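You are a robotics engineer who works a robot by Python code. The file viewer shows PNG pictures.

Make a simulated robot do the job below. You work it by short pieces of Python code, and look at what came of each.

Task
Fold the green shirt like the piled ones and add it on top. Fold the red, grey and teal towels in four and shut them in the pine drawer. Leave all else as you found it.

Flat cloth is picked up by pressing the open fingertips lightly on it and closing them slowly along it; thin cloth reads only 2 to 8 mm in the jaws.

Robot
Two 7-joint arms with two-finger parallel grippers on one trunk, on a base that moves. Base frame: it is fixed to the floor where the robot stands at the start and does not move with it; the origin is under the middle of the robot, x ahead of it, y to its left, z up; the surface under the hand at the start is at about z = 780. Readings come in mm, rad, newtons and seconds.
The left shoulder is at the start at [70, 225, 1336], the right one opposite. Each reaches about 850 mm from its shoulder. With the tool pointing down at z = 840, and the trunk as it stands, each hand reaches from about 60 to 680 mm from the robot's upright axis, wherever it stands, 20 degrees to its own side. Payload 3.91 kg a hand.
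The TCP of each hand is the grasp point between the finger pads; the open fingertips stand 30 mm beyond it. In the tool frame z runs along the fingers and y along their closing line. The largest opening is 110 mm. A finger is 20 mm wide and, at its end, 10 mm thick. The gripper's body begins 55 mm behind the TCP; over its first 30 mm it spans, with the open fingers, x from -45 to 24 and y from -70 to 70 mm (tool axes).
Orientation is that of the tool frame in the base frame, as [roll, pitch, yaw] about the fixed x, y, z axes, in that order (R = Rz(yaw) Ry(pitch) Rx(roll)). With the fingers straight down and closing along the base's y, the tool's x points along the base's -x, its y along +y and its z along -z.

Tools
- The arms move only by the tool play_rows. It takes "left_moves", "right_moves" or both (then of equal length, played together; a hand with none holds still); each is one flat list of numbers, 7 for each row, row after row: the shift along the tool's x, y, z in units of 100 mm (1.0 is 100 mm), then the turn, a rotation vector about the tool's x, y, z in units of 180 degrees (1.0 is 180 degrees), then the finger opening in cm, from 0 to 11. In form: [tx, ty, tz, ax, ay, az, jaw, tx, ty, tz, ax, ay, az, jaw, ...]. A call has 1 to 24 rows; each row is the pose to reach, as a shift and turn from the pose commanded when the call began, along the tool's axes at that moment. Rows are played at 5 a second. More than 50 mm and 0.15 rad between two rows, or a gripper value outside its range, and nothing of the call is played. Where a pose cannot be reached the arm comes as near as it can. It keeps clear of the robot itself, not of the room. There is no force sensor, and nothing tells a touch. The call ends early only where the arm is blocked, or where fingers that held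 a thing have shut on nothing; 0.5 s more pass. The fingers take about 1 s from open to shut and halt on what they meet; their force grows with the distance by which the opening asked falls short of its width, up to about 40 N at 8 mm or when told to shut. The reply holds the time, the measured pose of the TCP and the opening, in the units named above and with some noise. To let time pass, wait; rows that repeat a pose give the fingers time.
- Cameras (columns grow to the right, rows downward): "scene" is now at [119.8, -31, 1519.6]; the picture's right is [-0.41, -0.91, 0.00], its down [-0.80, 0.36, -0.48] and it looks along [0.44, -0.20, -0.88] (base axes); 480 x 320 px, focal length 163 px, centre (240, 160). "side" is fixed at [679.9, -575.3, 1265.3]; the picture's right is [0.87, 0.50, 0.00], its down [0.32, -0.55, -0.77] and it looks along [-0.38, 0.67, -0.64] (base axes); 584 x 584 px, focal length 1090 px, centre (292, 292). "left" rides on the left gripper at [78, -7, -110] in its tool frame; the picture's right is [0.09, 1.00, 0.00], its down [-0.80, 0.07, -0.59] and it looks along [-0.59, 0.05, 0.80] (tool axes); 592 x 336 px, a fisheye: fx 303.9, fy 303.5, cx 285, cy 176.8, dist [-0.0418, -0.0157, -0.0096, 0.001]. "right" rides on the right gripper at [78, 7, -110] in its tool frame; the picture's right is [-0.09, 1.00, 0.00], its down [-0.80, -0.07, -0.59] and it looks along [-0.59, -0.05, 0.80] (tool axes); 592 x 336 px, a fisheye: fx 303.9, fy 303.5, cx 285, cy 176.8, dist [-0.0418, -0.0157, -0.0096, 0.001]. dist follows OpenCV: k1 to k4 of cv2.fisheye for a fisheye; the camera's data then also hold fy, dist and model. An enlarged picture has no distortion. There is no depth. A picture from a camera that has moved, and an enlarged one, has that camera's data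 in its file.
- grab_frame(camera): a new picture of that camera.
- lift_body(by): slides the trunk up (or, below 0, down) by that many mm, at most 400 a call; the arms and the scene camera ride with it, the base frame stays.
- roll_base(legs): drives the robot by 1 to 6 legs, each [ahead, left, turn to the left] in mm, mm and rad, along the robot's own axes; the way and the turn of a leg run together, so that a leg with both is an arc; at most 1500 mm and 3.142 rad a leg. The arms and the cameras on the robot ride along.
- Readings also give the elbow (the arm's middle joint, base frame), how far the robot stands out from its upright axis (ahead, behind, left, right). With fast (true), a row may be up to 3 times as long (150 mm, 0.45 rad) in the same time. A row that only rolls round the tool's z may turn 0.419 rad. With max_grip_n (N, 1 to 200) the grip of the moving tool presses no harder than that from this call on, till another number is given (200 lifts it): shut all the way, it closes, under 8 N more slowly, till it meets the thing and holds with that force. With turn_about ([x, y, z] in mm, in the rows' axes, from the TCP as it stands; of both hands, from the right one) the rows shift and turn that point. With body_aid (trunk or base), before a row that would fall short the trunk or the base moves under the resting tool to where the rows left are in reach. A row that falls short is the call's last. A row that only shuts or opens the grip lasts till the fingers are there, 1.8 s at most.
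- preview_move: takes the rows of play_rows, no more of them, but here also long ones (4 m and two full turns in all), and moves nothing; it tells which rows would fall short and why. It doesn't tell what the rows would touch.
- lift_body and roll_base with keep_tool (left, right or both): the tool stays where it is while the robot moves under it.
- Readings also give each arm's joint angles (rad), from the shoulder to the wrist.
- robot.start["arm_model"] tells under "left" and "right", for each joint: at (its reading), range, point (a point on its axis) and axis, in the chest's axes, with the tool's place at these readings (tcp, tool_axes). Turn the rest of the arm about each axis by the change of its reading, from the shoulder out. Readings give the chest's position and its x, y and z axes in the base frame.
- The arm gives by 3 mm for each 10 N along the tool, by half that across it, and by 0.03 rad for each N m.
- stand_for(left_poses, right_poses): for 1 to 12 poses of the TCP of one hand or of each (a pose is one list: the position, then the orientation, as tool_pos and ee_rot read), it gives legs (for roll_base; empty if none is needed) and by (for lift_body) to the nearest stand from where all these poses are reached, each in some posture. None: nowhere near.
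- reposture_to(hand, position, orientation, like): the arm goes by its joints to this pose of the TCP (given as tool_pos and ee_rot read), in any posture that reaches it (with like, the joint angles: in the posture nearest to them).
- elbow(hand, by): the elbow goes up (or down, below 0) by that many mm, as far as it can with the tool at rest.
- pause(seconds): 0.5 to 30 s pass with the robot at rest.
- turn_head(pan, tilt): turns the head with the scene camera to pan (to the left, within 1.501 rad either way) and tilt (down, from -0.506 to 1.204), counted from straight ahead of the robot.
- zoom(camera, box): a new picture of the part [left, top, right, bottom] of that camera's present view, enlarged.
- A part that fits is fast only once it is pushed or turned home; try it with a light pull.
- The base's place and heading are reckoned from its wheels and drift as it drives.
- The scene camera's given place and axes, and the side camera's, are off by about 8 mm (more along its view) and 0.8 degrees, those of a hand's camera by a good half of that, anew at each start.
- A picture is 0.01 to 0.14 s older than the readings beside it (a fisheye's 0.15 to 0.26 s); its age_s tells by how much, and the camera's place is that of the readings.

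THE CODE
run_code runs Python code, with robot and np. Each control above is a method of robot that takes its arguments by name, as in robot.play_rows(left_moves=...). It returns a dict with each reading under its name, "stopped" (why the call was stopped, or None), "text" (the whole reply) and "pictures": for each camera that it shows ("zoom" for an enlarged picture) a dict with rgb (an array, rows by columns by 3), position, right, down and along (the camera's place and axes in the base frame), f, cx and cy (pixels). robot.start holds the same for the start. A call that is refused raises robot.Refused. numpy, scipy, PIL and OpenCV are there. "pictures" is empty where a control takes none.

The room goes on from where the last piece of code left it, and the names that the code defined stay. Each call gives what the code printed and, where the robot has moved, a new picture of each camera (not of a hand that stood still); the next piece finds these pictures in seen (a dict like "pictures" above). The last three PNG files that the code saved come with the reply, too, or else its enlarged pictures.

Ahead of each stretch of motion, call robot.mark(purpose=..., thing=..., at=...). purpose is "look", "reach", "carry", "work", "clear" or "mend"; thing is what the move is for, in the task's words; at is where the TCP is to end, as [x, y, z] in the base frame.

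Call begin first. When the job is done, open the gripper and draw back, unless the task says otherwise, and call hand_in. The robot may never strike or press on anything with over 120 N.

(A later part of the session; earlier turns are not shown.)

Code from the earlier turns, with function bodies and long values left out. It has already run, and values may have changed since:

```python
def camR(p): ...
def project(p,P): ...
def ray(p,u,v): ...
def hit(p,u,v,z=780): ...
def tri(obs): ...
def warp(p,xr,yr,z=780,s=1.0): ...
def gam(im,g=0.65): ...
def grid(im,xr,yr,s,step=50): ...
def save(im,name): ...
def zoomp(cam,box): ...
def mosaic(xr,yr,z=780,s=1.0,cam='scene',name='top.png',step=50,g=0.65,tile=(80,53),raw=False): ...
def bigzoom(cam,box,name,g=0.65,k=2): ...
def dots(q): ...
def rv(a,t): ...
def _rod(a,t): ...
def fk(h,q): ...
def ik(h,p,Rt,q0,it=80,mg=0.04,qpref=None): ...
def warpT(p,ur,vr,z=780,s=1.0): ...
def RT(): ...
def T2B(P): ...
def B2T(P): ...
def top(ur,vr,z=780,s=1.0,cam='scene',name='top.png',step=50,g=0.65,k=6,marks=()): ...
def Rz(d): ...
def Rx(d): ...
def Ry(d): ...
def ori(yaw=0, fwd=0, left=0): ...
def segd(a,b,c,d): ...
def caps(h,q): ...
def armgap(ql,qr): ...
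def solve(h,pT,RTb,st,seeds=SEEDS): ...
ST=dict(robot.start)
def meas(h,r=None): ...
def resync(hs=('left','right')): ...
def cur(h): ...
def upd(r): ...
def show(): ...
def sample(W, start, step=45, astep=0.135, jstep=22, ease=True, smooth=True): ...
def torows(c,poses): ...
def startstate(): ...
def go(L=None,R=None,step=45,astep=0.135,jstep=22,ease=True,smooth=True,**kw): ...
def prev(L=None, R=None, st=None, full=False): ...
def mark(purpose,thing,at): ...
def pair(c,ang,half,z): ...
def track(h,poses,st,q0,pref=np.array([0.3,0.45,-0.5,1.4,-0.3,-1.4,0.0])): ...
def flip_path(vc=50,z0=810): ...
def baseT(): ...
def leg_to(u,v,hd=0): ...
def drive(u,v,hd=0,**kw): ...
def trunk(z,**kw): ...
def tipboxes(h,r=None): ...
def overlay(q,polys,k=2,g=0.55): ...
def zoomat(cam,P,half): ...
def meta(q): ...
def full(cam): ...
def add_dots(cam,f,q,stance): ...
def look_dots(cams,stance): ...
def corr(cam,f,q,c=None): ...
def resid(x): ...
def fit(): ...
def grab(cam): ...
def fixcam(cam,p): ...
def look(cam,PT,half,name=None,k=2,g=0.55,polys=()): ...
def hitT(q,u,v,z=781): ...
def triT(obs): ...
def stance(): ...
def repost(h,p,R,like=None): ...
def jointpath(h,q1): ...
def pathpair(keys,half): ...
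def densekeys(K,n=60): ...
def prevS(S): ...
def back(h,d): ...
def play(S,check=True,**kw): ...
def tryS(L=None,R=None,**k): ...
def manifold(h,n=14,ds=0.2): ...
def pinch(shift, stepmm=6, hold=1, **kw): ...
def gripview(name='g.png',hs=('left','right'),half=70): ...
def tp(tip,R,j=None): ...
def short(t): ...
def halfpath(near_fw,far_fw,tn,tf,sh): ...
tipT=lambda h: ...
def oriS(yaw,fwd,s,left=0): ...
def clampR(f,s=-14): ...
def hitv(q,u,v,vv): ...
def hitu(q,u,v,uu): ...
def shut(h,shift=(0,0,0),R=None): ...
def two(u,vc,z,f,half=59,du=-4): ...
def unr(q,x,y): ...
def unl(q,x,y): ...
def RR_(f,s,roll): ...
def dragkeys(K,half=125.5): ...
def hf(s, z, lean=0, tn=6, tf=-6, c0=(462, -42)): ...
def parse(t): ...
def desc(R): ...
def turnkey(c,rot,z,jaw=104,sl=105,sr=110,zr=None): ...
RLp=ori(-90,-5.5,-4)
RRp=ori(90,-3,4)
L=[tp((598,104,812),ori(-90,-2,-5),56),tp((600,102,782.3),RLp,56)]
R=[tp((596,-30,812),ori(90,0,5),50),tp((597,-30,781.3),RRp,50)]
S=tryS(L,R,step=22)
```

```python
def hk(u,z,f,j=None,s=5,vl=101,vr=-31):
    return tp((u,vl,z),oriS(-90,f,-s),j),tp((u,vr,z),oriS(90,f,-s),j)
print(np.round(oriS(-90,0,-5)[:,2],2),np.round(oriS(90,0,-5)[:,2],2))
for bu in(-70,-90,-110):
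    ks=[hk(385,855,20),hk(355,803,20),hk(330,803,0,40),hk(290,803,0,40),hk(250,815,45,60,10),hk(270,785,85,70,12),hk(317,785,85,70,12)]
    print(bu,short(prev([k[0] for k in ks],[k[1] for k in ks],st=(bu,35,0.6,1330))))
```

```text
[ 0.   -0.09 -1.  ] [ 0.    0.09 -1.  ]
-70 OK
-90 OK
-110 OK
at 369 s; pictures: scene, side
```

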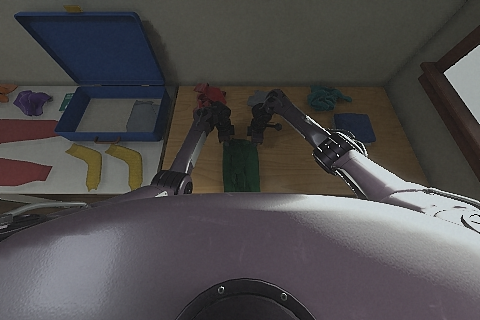

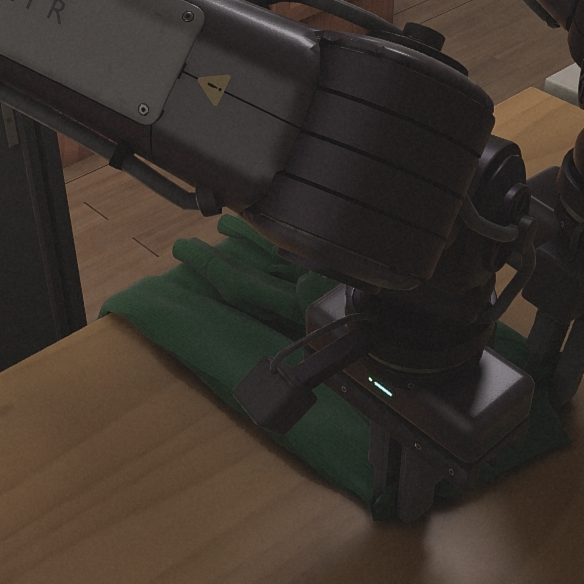

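```python
mark('work','green shirt',(345,101,831))
ks=[hk(568,815,4),hk(548,850,15),hk(522,872,28)]
S=tryS([k[0] for k in ks],[k[1] for k in ks],step=24,astep=0.12); play(S); show()
if min(ST['left_gripper_width'],ST['right_gripper_width'])>3:
    drive(-70,35,0.6); show(); print(tipT('left'),tipT('right'))
d=look('side',[400,34,820],220,name='d.png',k=2)
c=look('scene',[400,34,790],50,name='s.png',k=3)
gripview(half=150)
```

```text
7 every row is in reach
left T [507.  103.4 899. ] d [-0.9 -0.3  0.6] jaw 7.8 q [0.113, 0.429, -0.681, 1.89, -0.417, -1.241, -0.389]
right T [507.7 -34.5 898.5] d [-0.3 -0.9  0.1] jaw 6.6 q [0.517, 0.621, -1.049, 1.861, -0.838, -1.087, 0.375]
t 370.7 base [50. 35.] 0.6 chest z 1329.5 out [480.0, 260.0, 410.0, 460.0]
left T [387.1 105.5 898.8] d [0. 0. 0.] jaw 7.8 q [0.113, 0.426, -0.679, 1.887, -0.419, -1.241, -0.391]
right T [387.3 -32.4 898.5] d [0. 0. 0.] jaw 6.6 q [0.517, 0.621, -1.049, 1.859, -0.84, -1.087, 0.375]
t 372.6 base [-66.  36.] 0.7 chest z 1329.5 out [480.0, 260.0, 410.0, 460.0]
[401.07 102.97 872.38] [401.27 -29.7  872.09]
at 373 s; pictures: scene, right, left, side, d.png, s.png, g.png
```

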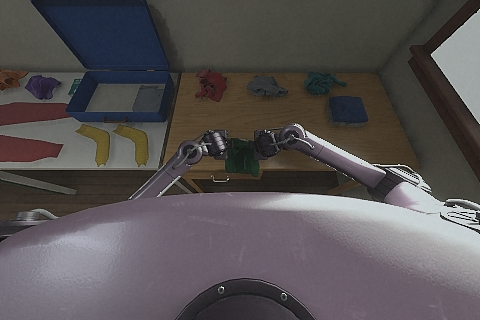

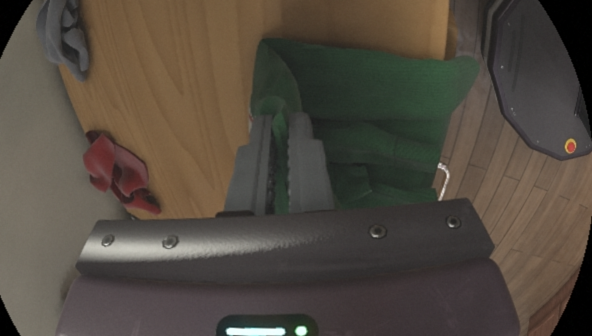

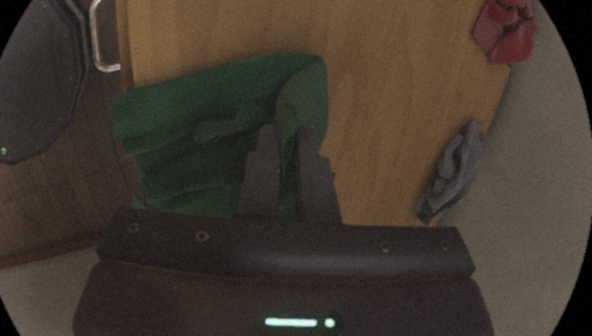

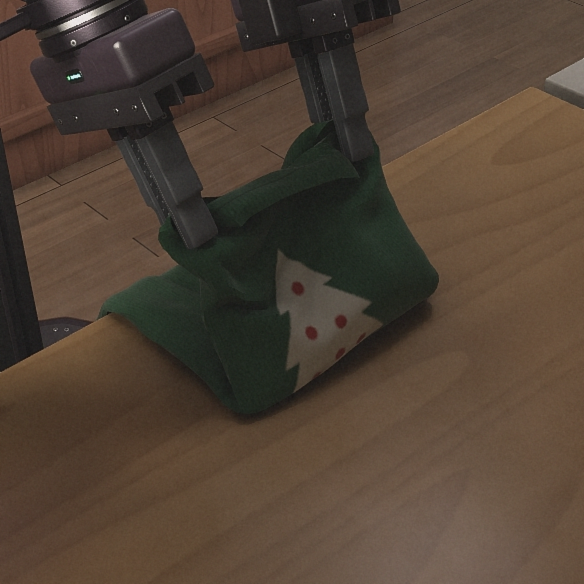

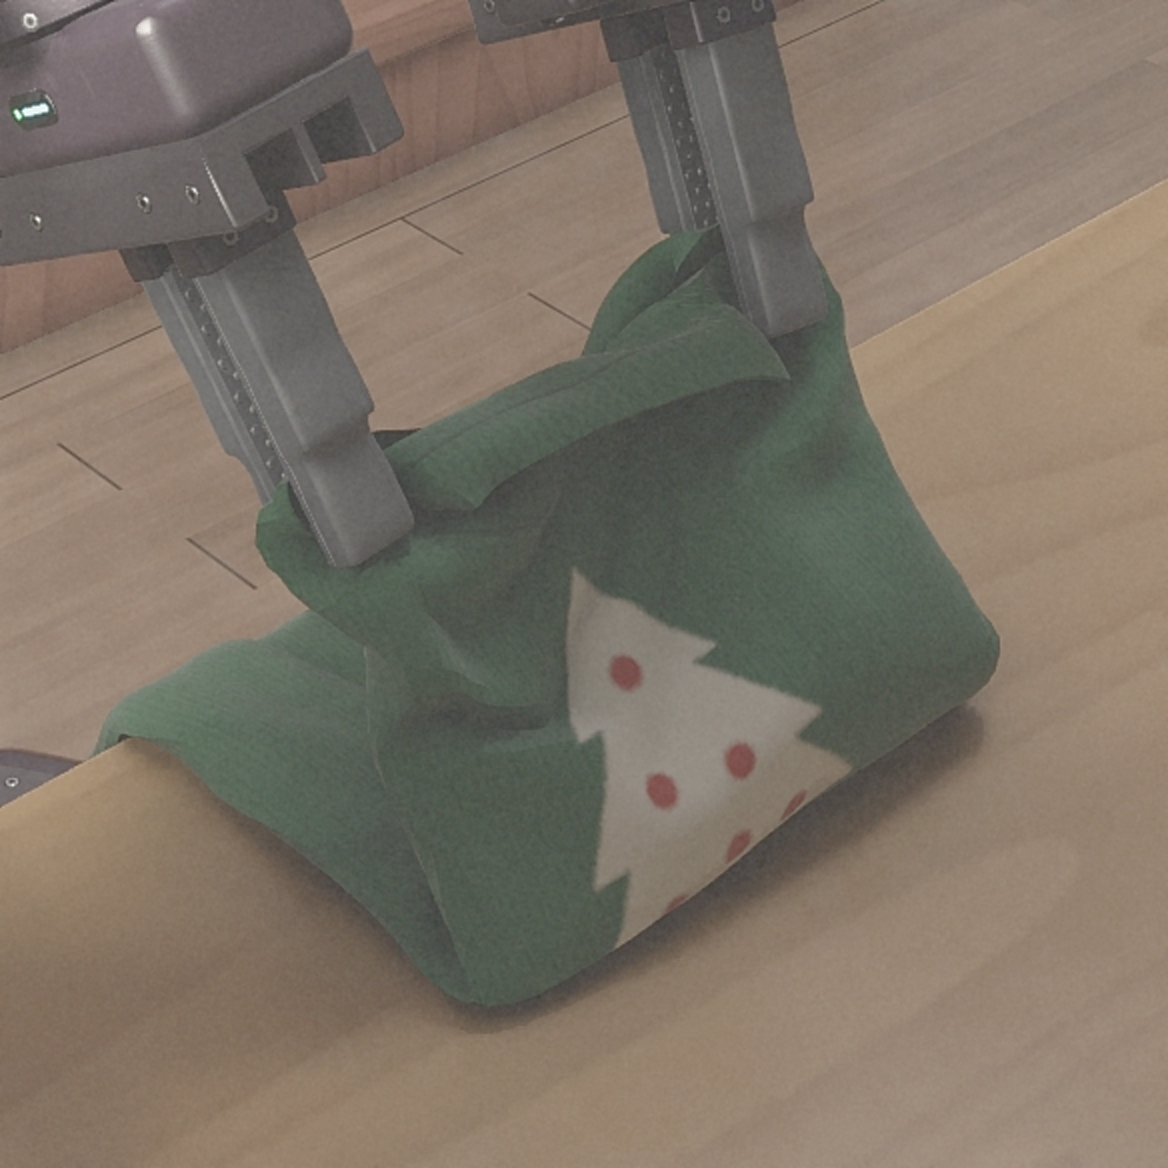

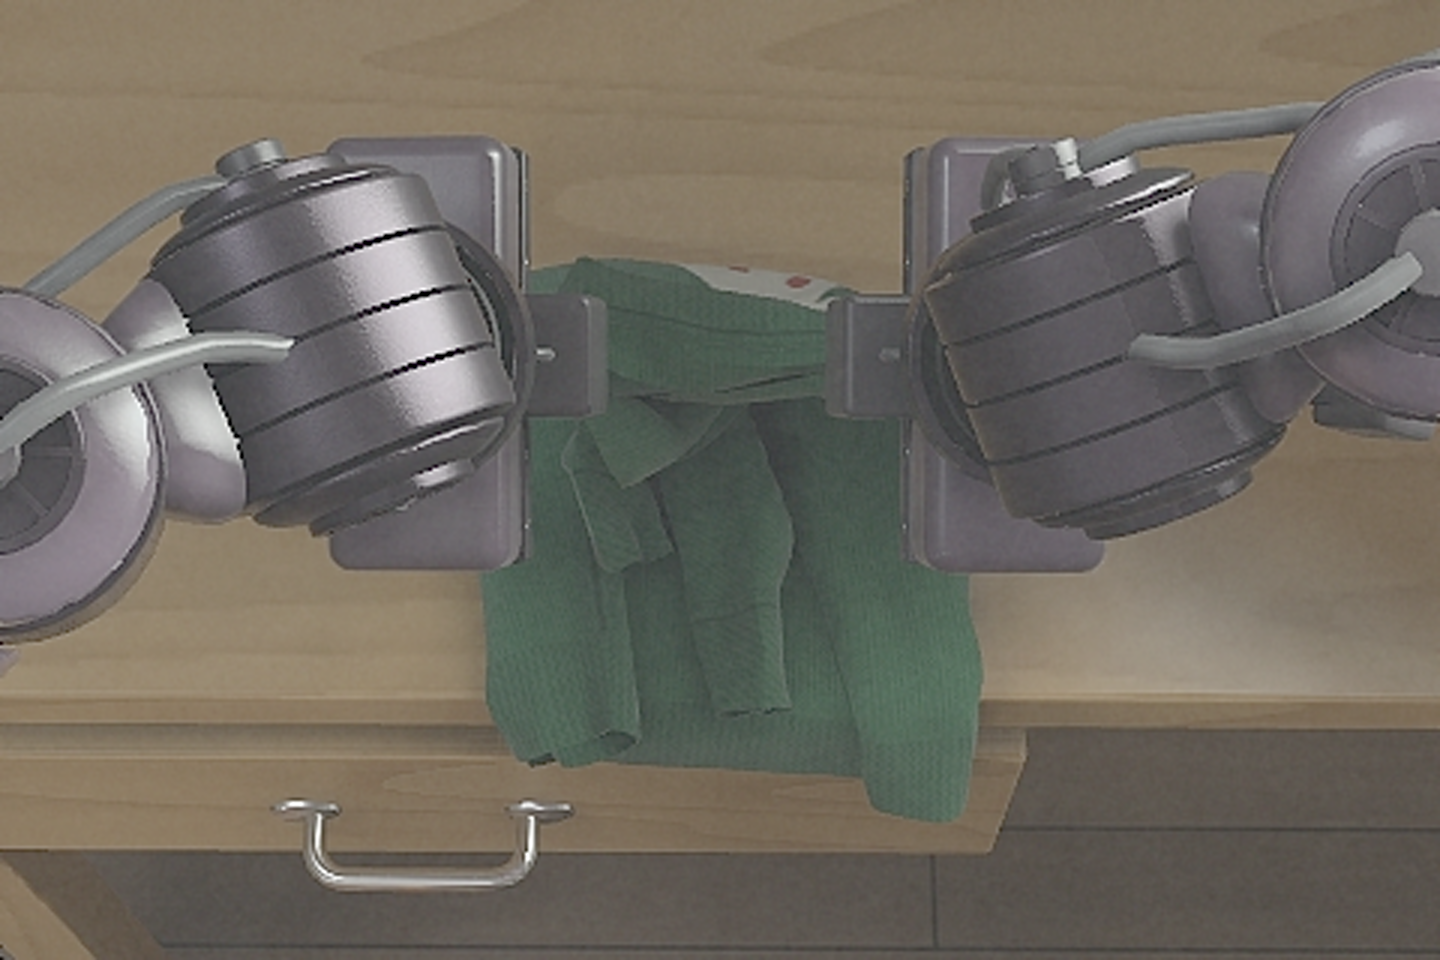

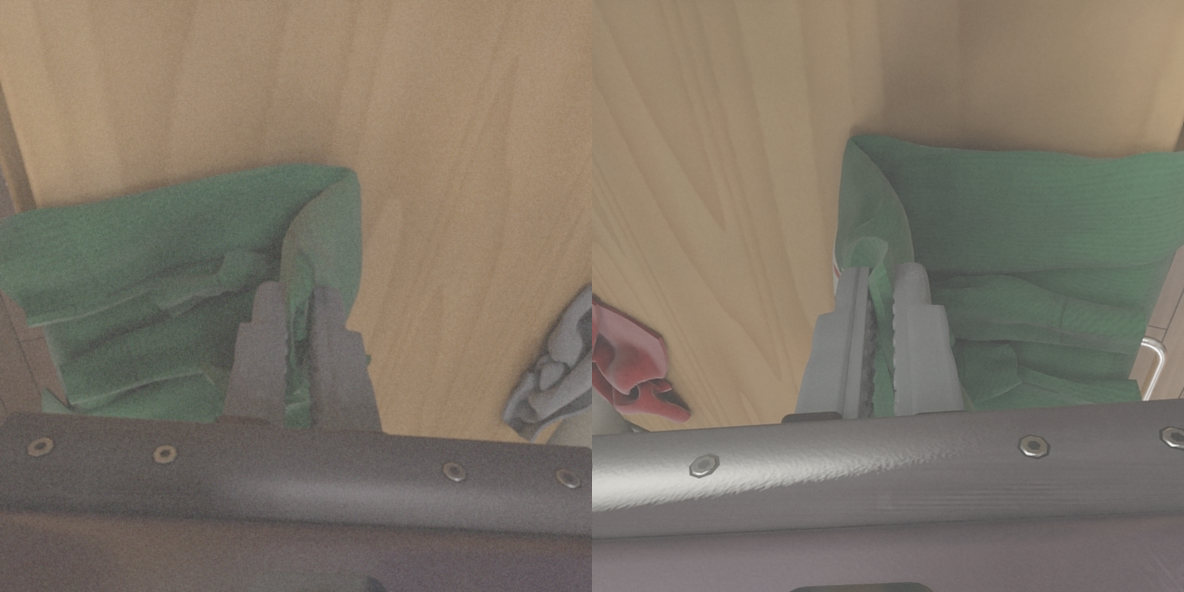

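```python
e1,e2=hitT(c,486,660,785),hitT(c,980,660,785); print(e1,e2,hitT(c,720,768,770),hitT(c,915,820,762),hitT(c,740,700,780))
vc=(e1[1]+e2[1])/2+1; print(vc)
ks=[hk(372,848,34,vl=vc+68,vr=vc-64),hk(356,820,34,vl=vc+67,vr=vc-65),hk(351,802,30,vl=vc+67,vr=vc-65)]
S=tryS([k[0] for k in ks],[k[1] for k in ks],step=20,astep=0.12); play(S); show(); print(tipT('left'),tipT('right'))
d=look('side',[380,34,800],200,name='d.png',k=2)
c=look('scene',[400,34,790],45,name='s.png',k=3)
gripview(half=110)
```

```text
[335.12 111.8  785.  ] [336.52 -52.72 785.  ] [303.03  33.57 770.  ] [288.05 -31.64 762.  ] [323.51  27.09 780.  ]
30.54015386327268
6 every row is in reach
left T [336.5  99.6 827.6] d [ 0.4 -0.5 -0.3] jaw 7.8 q [0.237, 0.616, -1.152, 1.826, 0.003, -1.063, -0.353]
right T [336.3 -36.8 827.4] d [ 0.3  0.3 -0.5] jaw 6.6 q [0.588, 0.716, -1.504, 1.843, -0.216, -1.04, 0.154]
t 374.6 base [-66.  36.] 0.7 chest z 1329.6 out [430.0, 260.0, 460.0, 470.0]
[351.42  96.9  801.73] [351.3  -34.17 801.52]
at 375 s; pictures: scene, right, left, side, d.png, s.png, g.png
```

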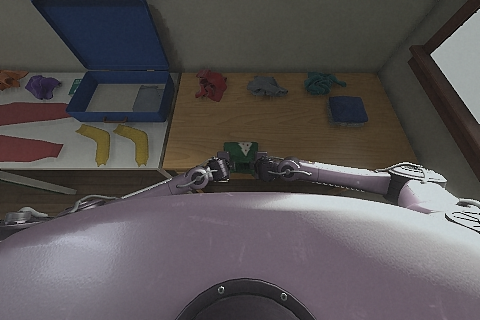

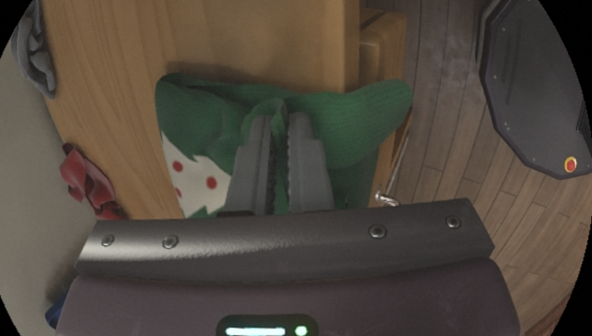

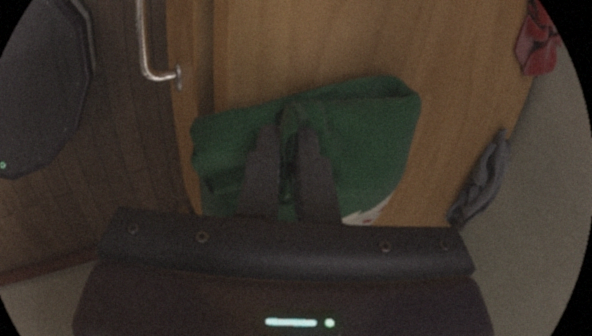

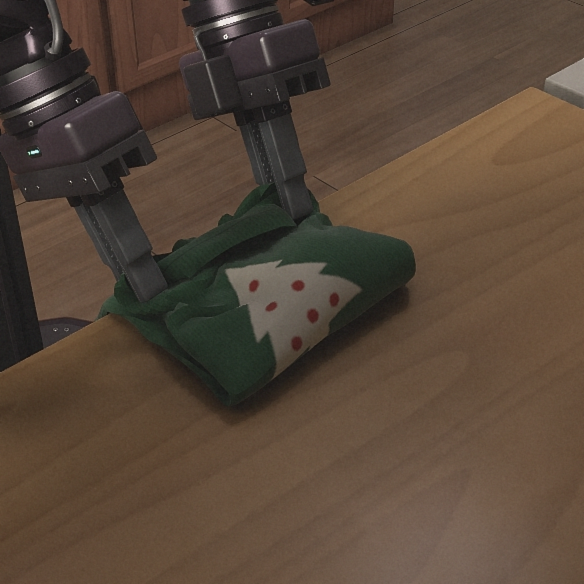

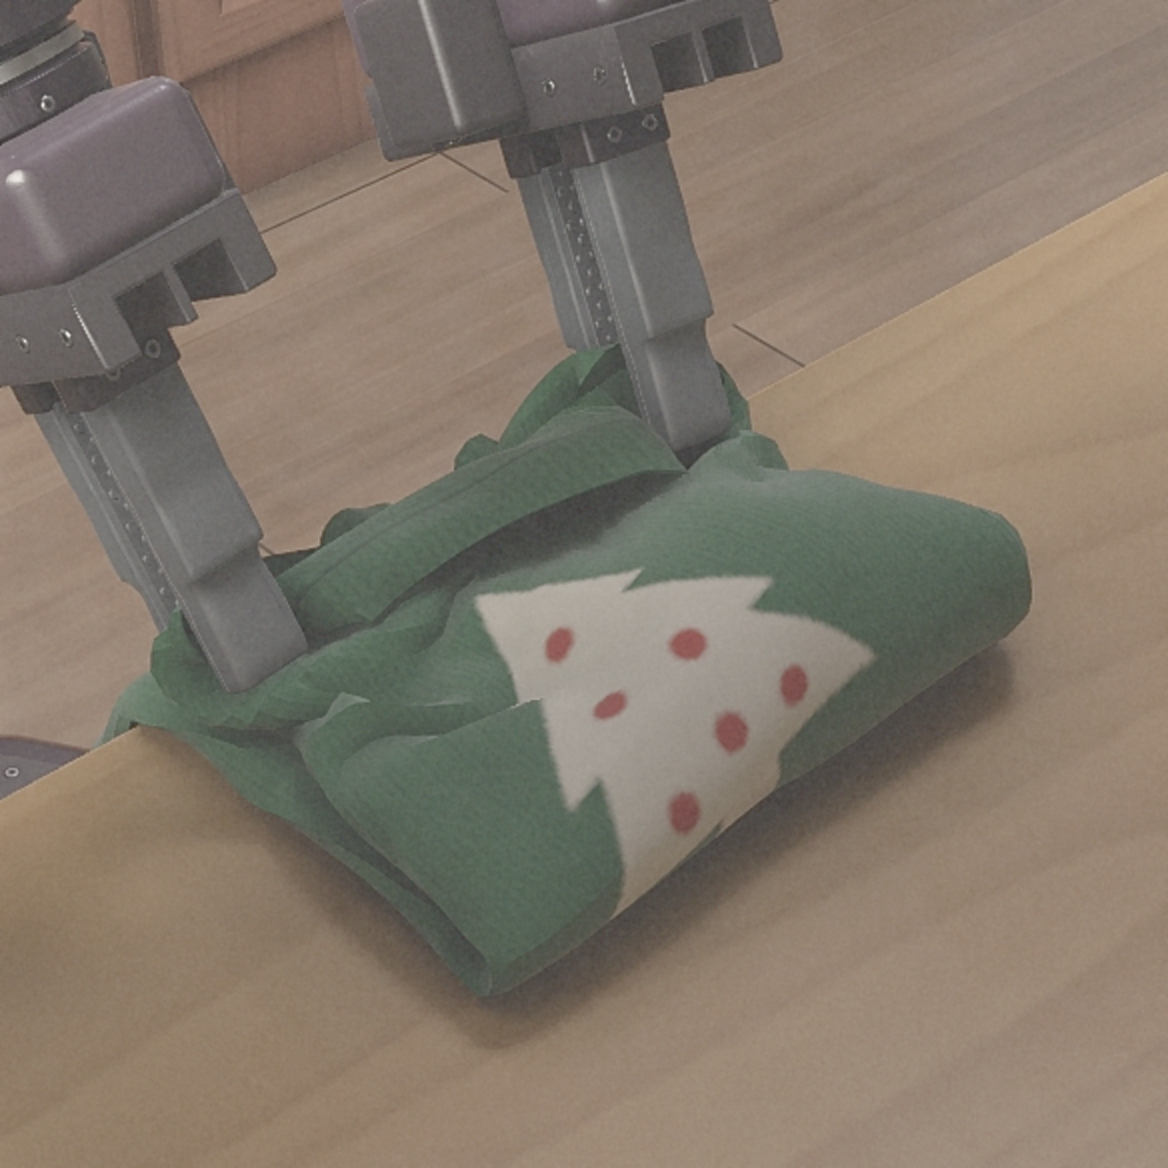

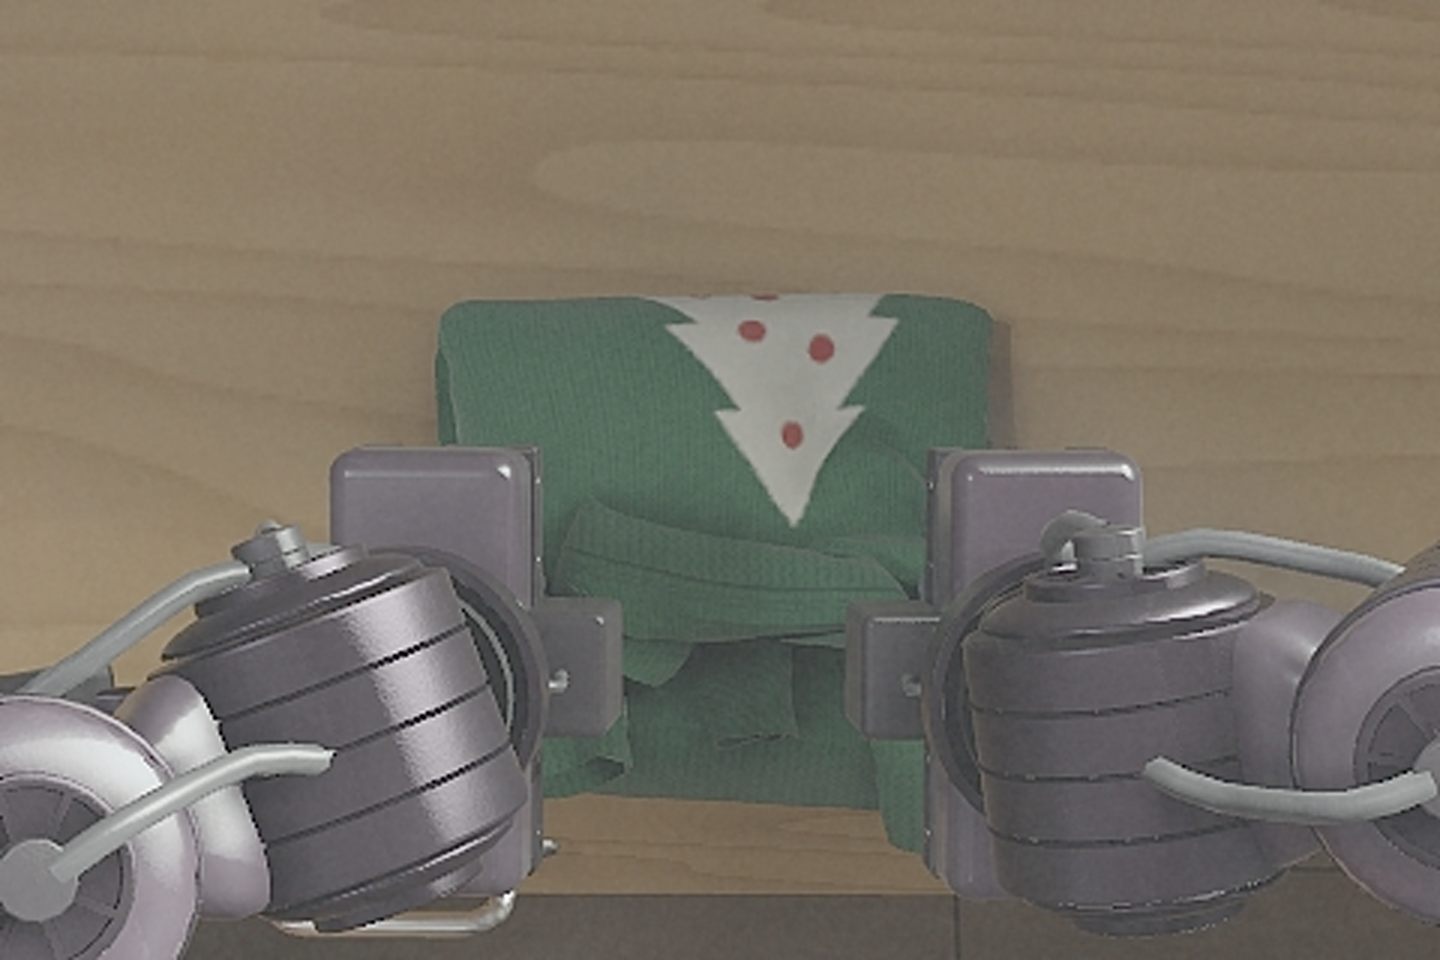

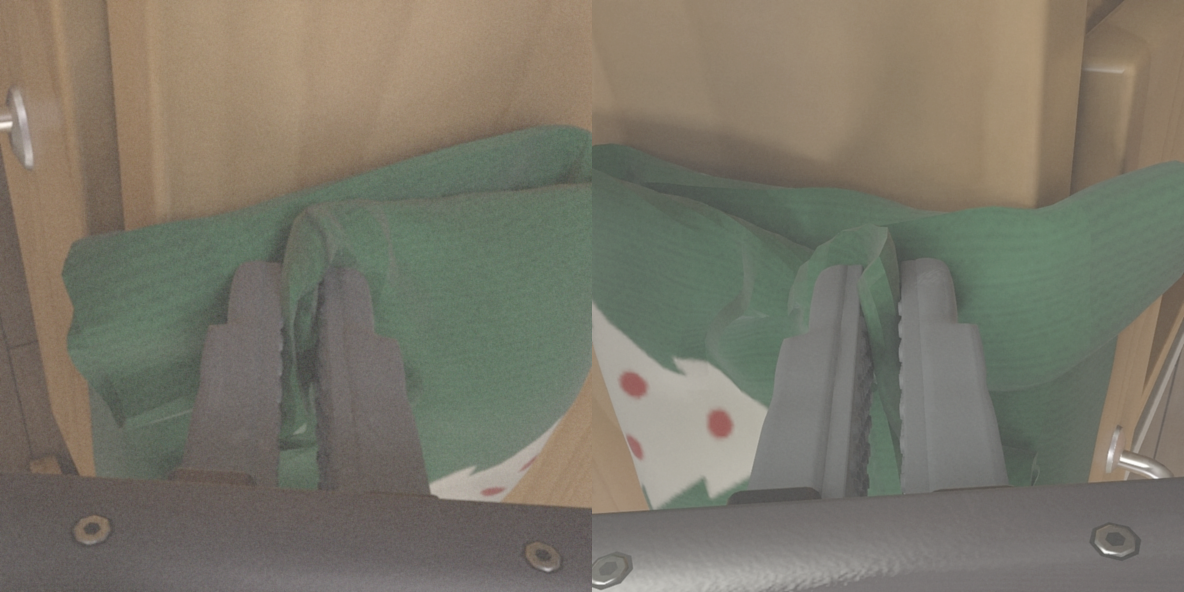

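```python
def fk_(uf,zf,f,j,s=5,vl=97,vr=-34):
    # pose by the tip of the far pad
    j_=max(j,7); return hk(uf-j_/2*np.cos(np.radians(f)),zf-j_/2*np.sin(np.radians(f)),f,j,s,vl,vr)
mark('work','green shirt',(315,99,830))
ks=[fk_(352,803,20,20),fk_(343,802,8,32),fk_(330,800,2,38)]
S=tryS([k[0] for k in ks],[k[1] for k in ks],step=8,astep=0.1,jstep=9); play(S); show()
d=look('side',[360,34,800],180,name='d.png',k=2)
c=look('scene',[380,34,790],45,name='s.png',k=3)
gripview(half=110)
```

```text
7 every row is in reach
left T [311.   98.8 828.6] d [ 1.  -0.8 -0.6] jaw 36.7 q [-0.073, -0.007, -0.248, 1.663, -0.974, -1.503, -0.361]
right T [310.4 -37.1 828.9] d [ 0.4 -0.5 -0.3] jaw 39.0 q [0.482, 0.471, -0.97, 1.609, -1.368, -0.874, 0.705]
t 377.3 base [-66.  36.] 0.7 chest z 1330.1 out [470.0, 260.0, 280.0, 430.0]
at 377 s; pictures: scene, right, left, side, d.png, s.png, g.png
```

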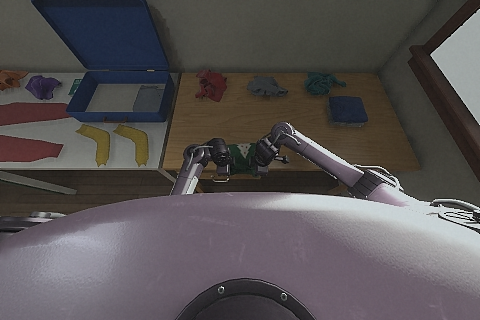

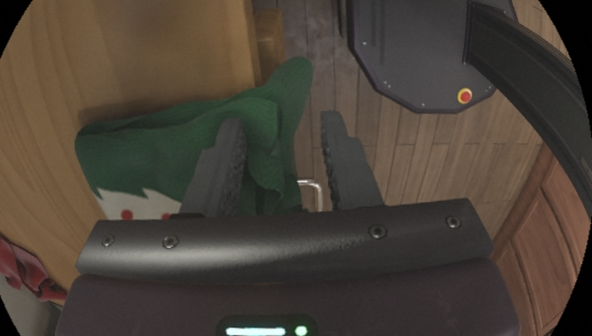

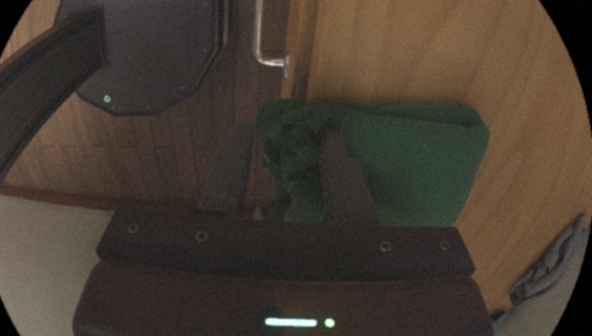

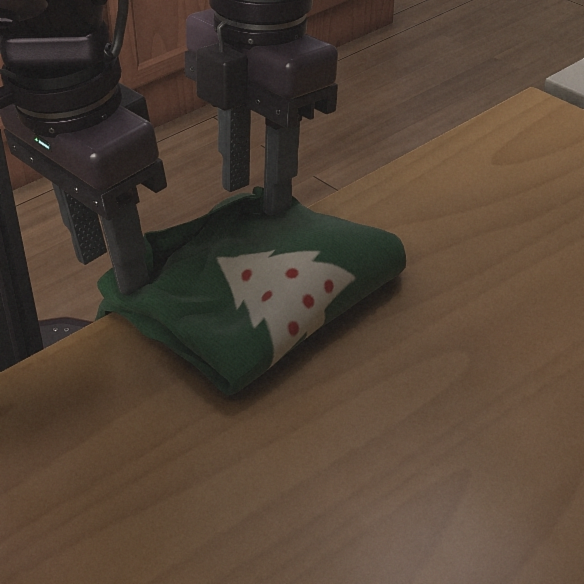

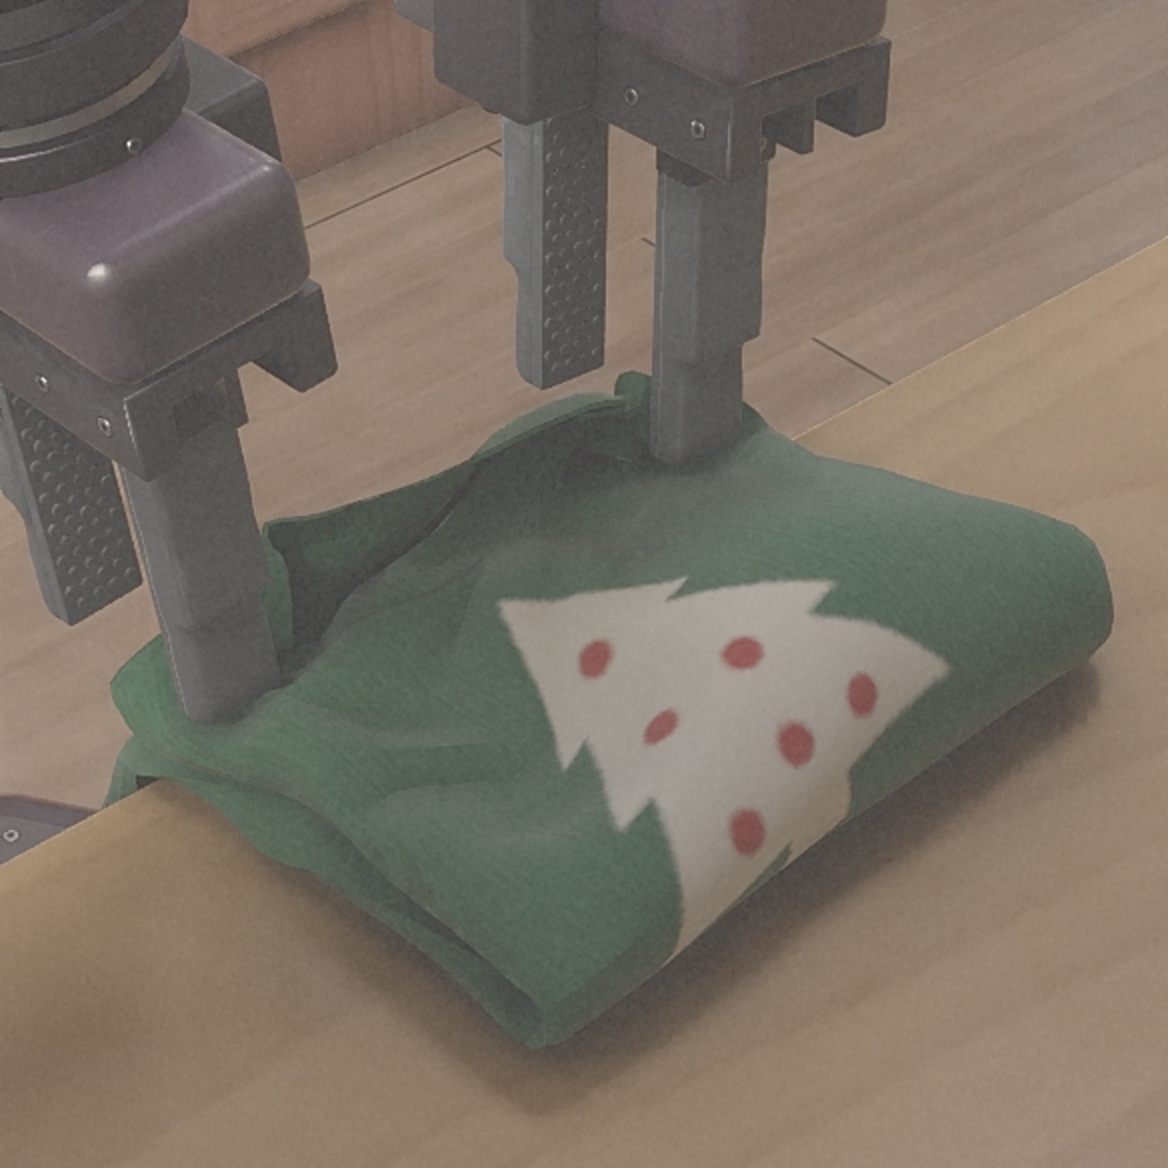

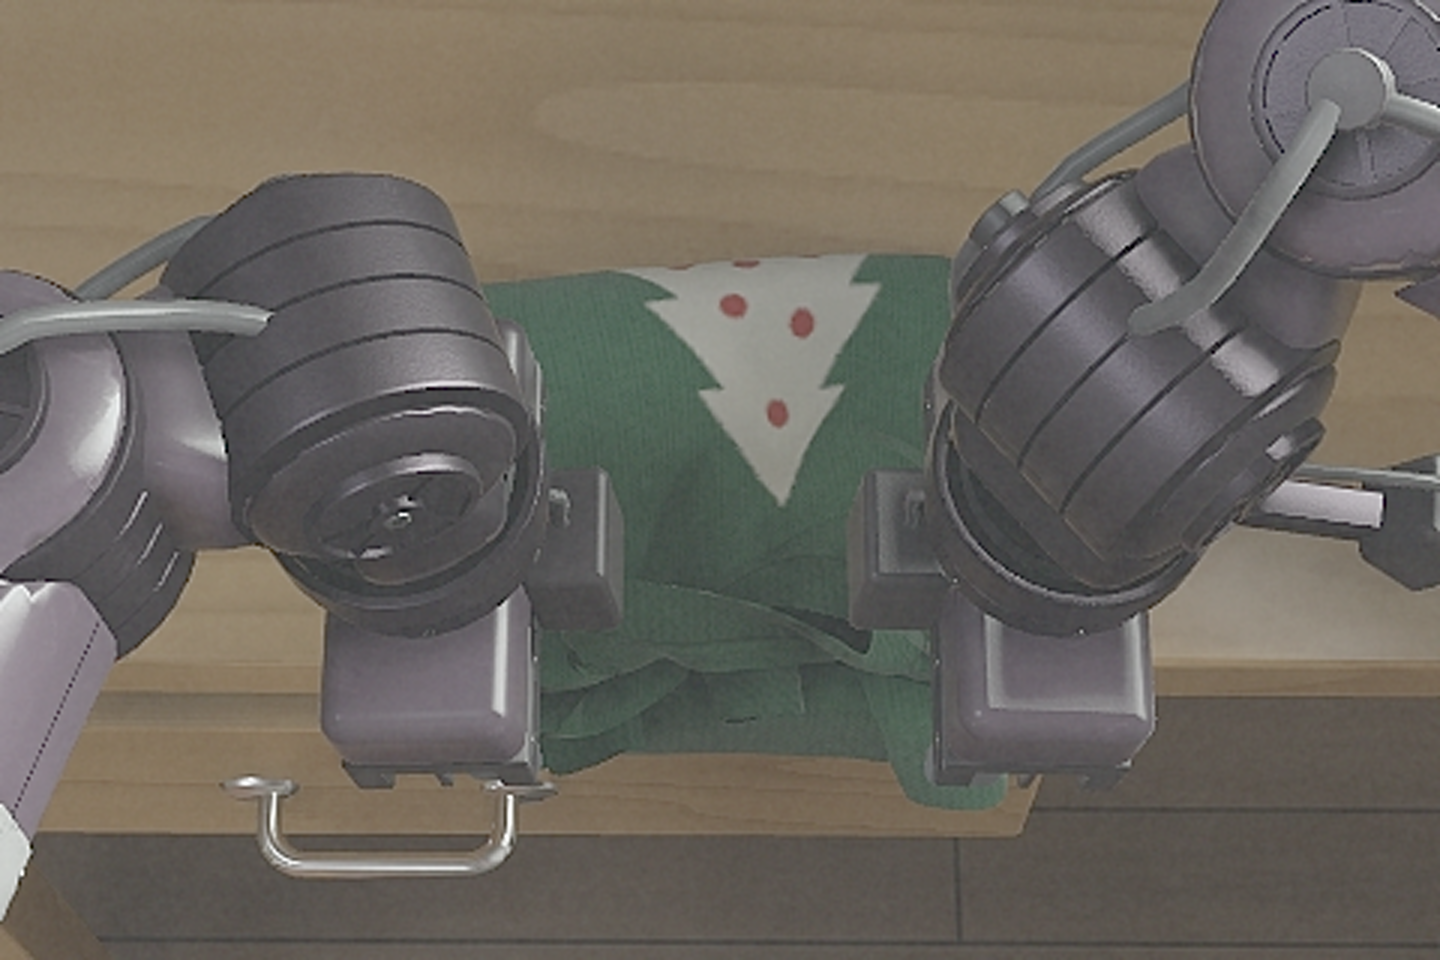

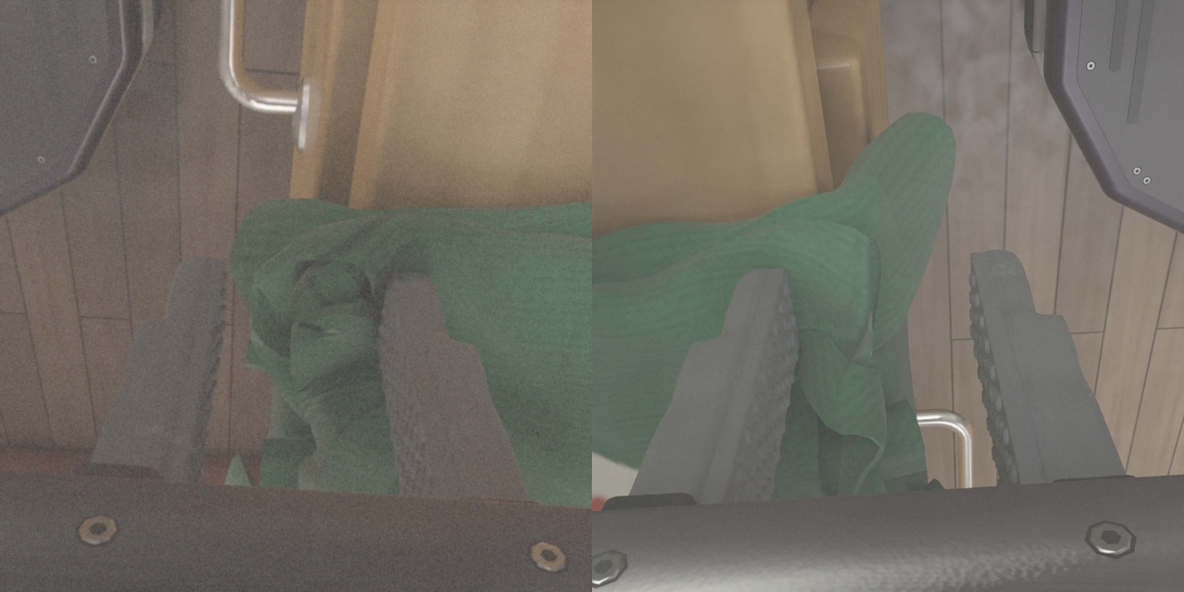

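```python
ks=[fk_(320,803,2,38,7,93,-30),fk_(303,802,4,38,8,88,-24),fk_(284,796,10,42,9,88,-24),fk_(262,803,25,50,10,90,-27)]
S=tryS([k[0] for k in ks],[k[1] for k in ks],step=12,astep=0.12,jstep=9); play(S); show()
d=look('side',[360,34,800],180,name='d.png',k=2)
c=look('scene',[380,34,790],45,name='s.png',k=3)
gripview(half=130)
```

```text
9 every row is in reach
left T [227.9  94.8 819.1] d [ 1.  -0.5 -0.1] jaw 48.4 q [0.079, 0.735, -1.274, 1.997, 0.209, -1.016, -0.431]
right T [227.4 -32.4 819.3] d [ 0.6 -0.2  0.1] jaw 49.9 q [0.503, 0.815, -1.702, 2.018, 0.094, -1.028, 0.009]
t 380.0 base [-66.  36.] 0.7 chest z 1329.5 out [340.0, 260.0, 480.0, 500.0]
at 380 s; pictures: scene, right, left, side, d.png, s.png, g.png
```

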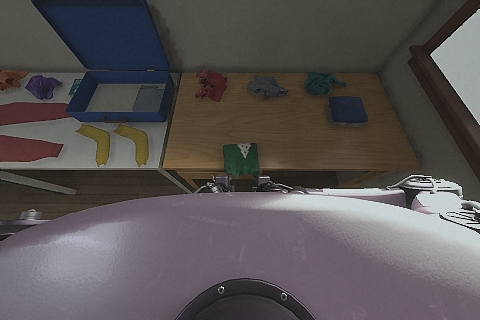

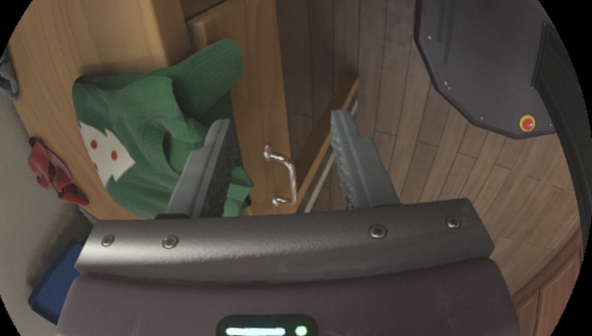

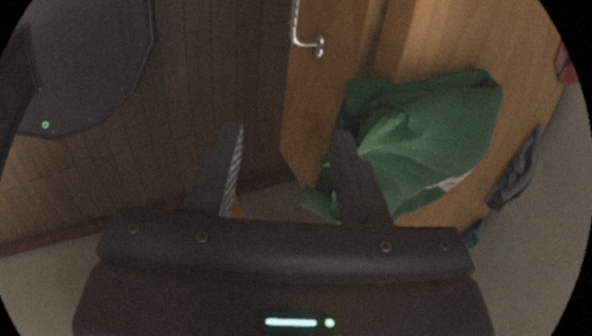

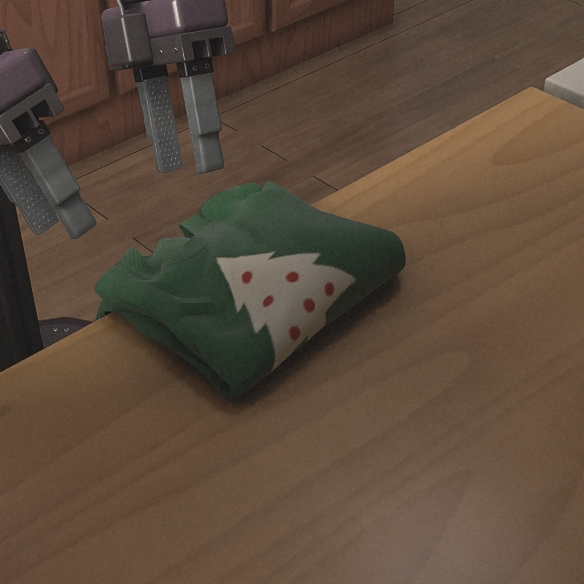

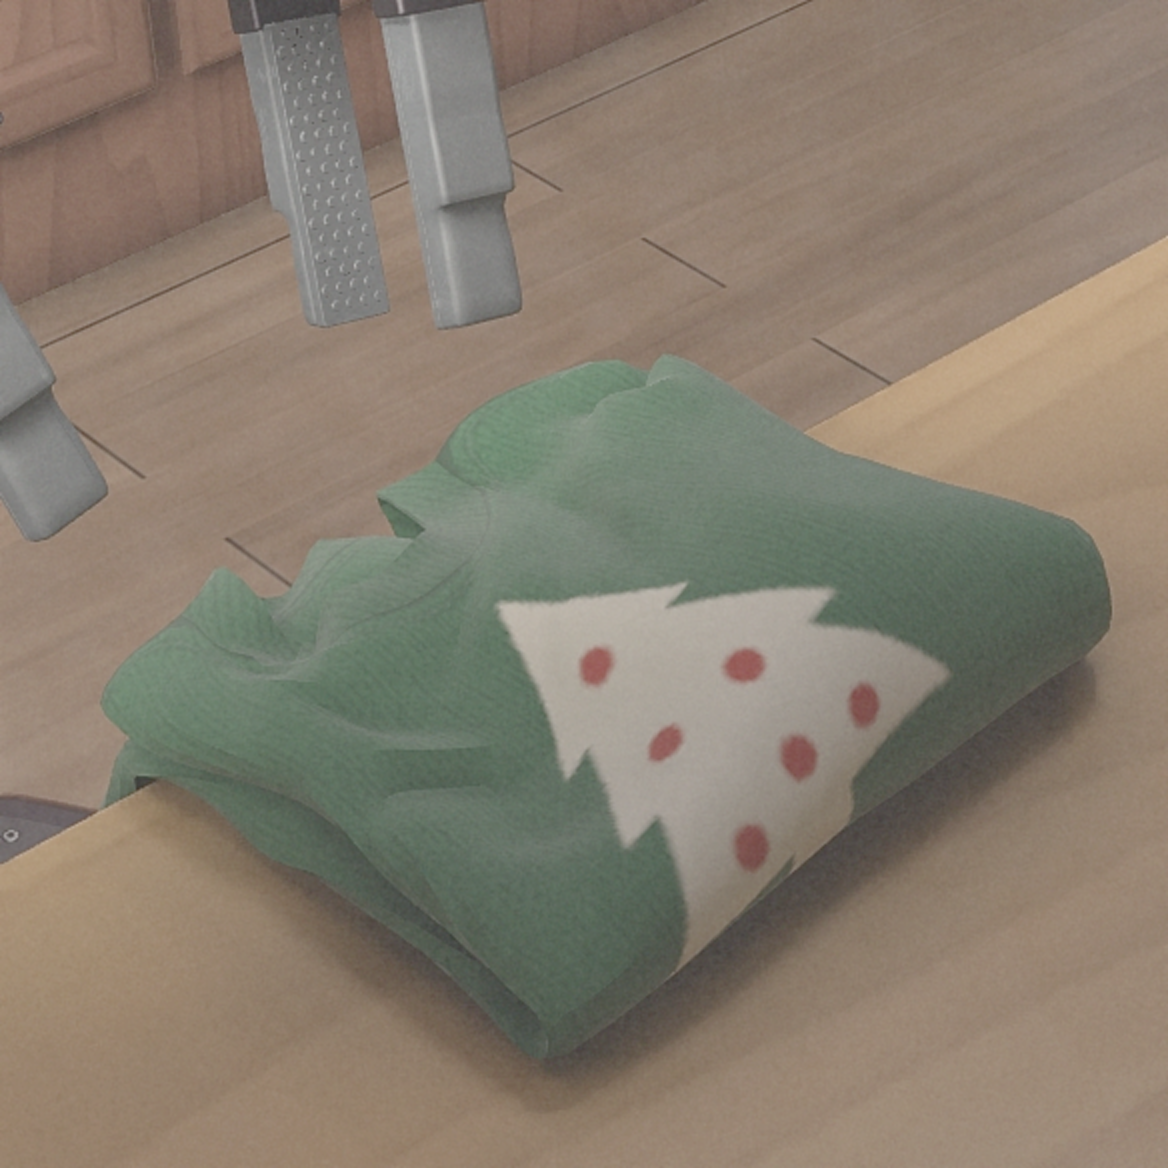

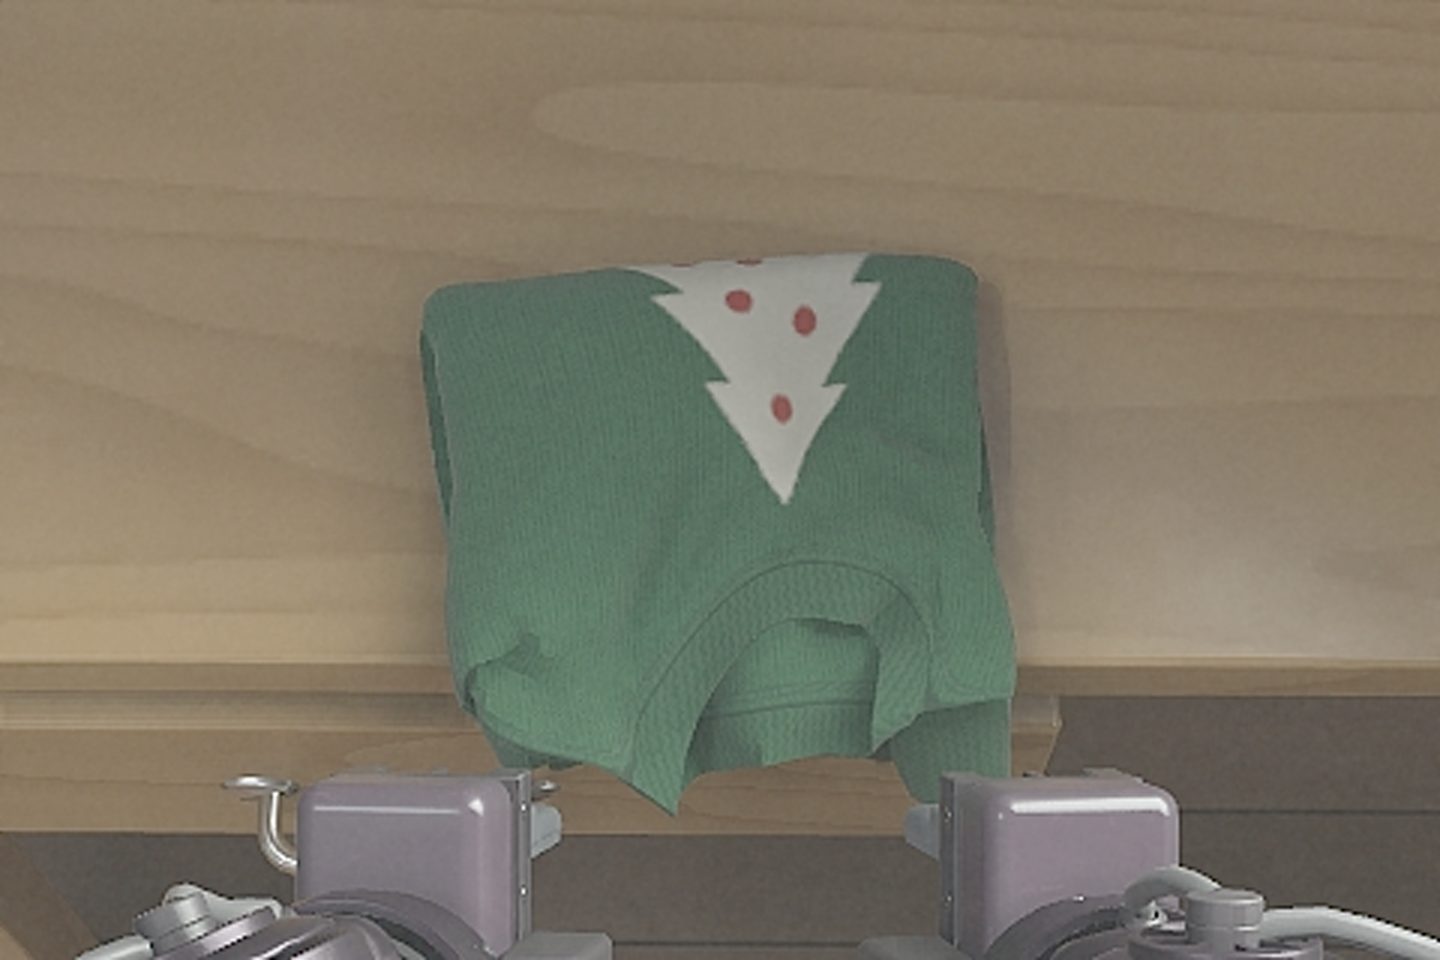

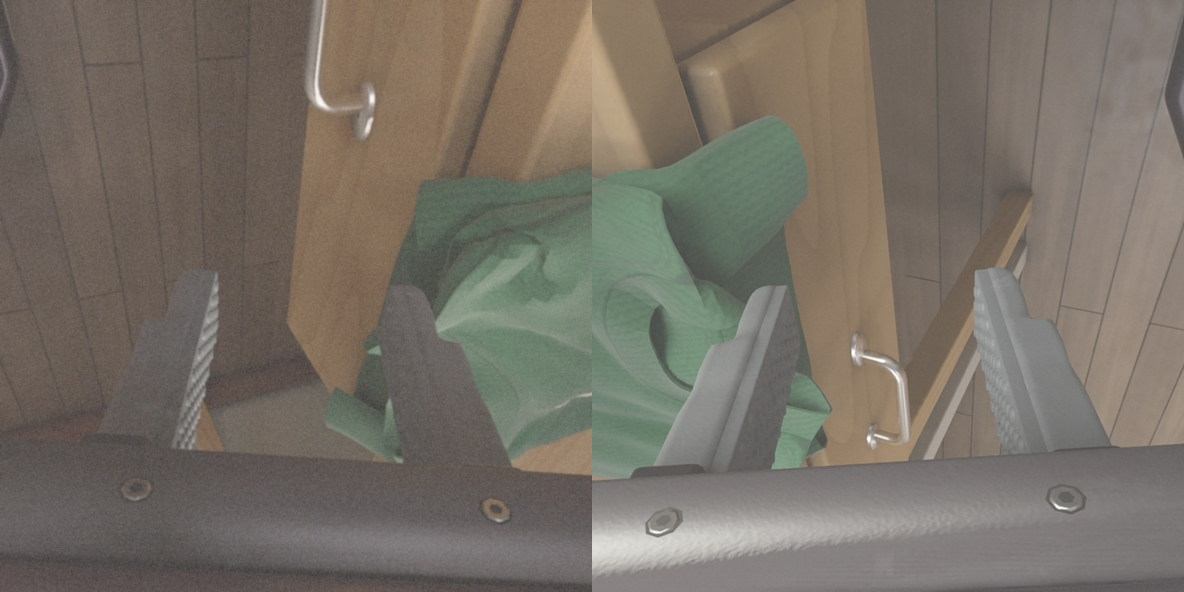

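```python
mark('reach','green shirt',(243,92,784))
ks=[hk(245,785,52,68,12,90,-34),hk(270,778,78,82,12,88,-36)]
S=tryS([k[0] for k in ks],[k[1] for k in ks],step=30,astep=0.135); play(S); show()
a=look('left',[310,85,780],80,k=2); save(np.ascontiguousarray(np.rot90(a['im'],1)),'l.png')
b=look('right',[310,-34,780],80,k=2); save(np.ascontiguousarray(np.rot90(b['im'],-1)),'r.png')
c=look('scene',[340,30,790],36,name='s.png',k=3)
```

```text
8 every row is in reach
left T [241.7  92.9 783.5] d [ 0.4 -1.3 -0.6] jaw 82.7 q [-0.002, 0.361, -1.616, 1.201, 1.311, -0.021, -0.81]
right T [241.5 -42.2 783.7] d [ 0.2 -0.  -0.4] jaw 83.1 q [0.134, 0.391, -1.873, 1.176, 1.459, -0.202, -0.702]
t 382.5 base [-66.  36.] 0.7 chest z 1329.5 out [350.0, 260.0, 380.0, 400.0]
at 382 s; pictures: scene, right, left, side, l.png, r.png, s.png
```

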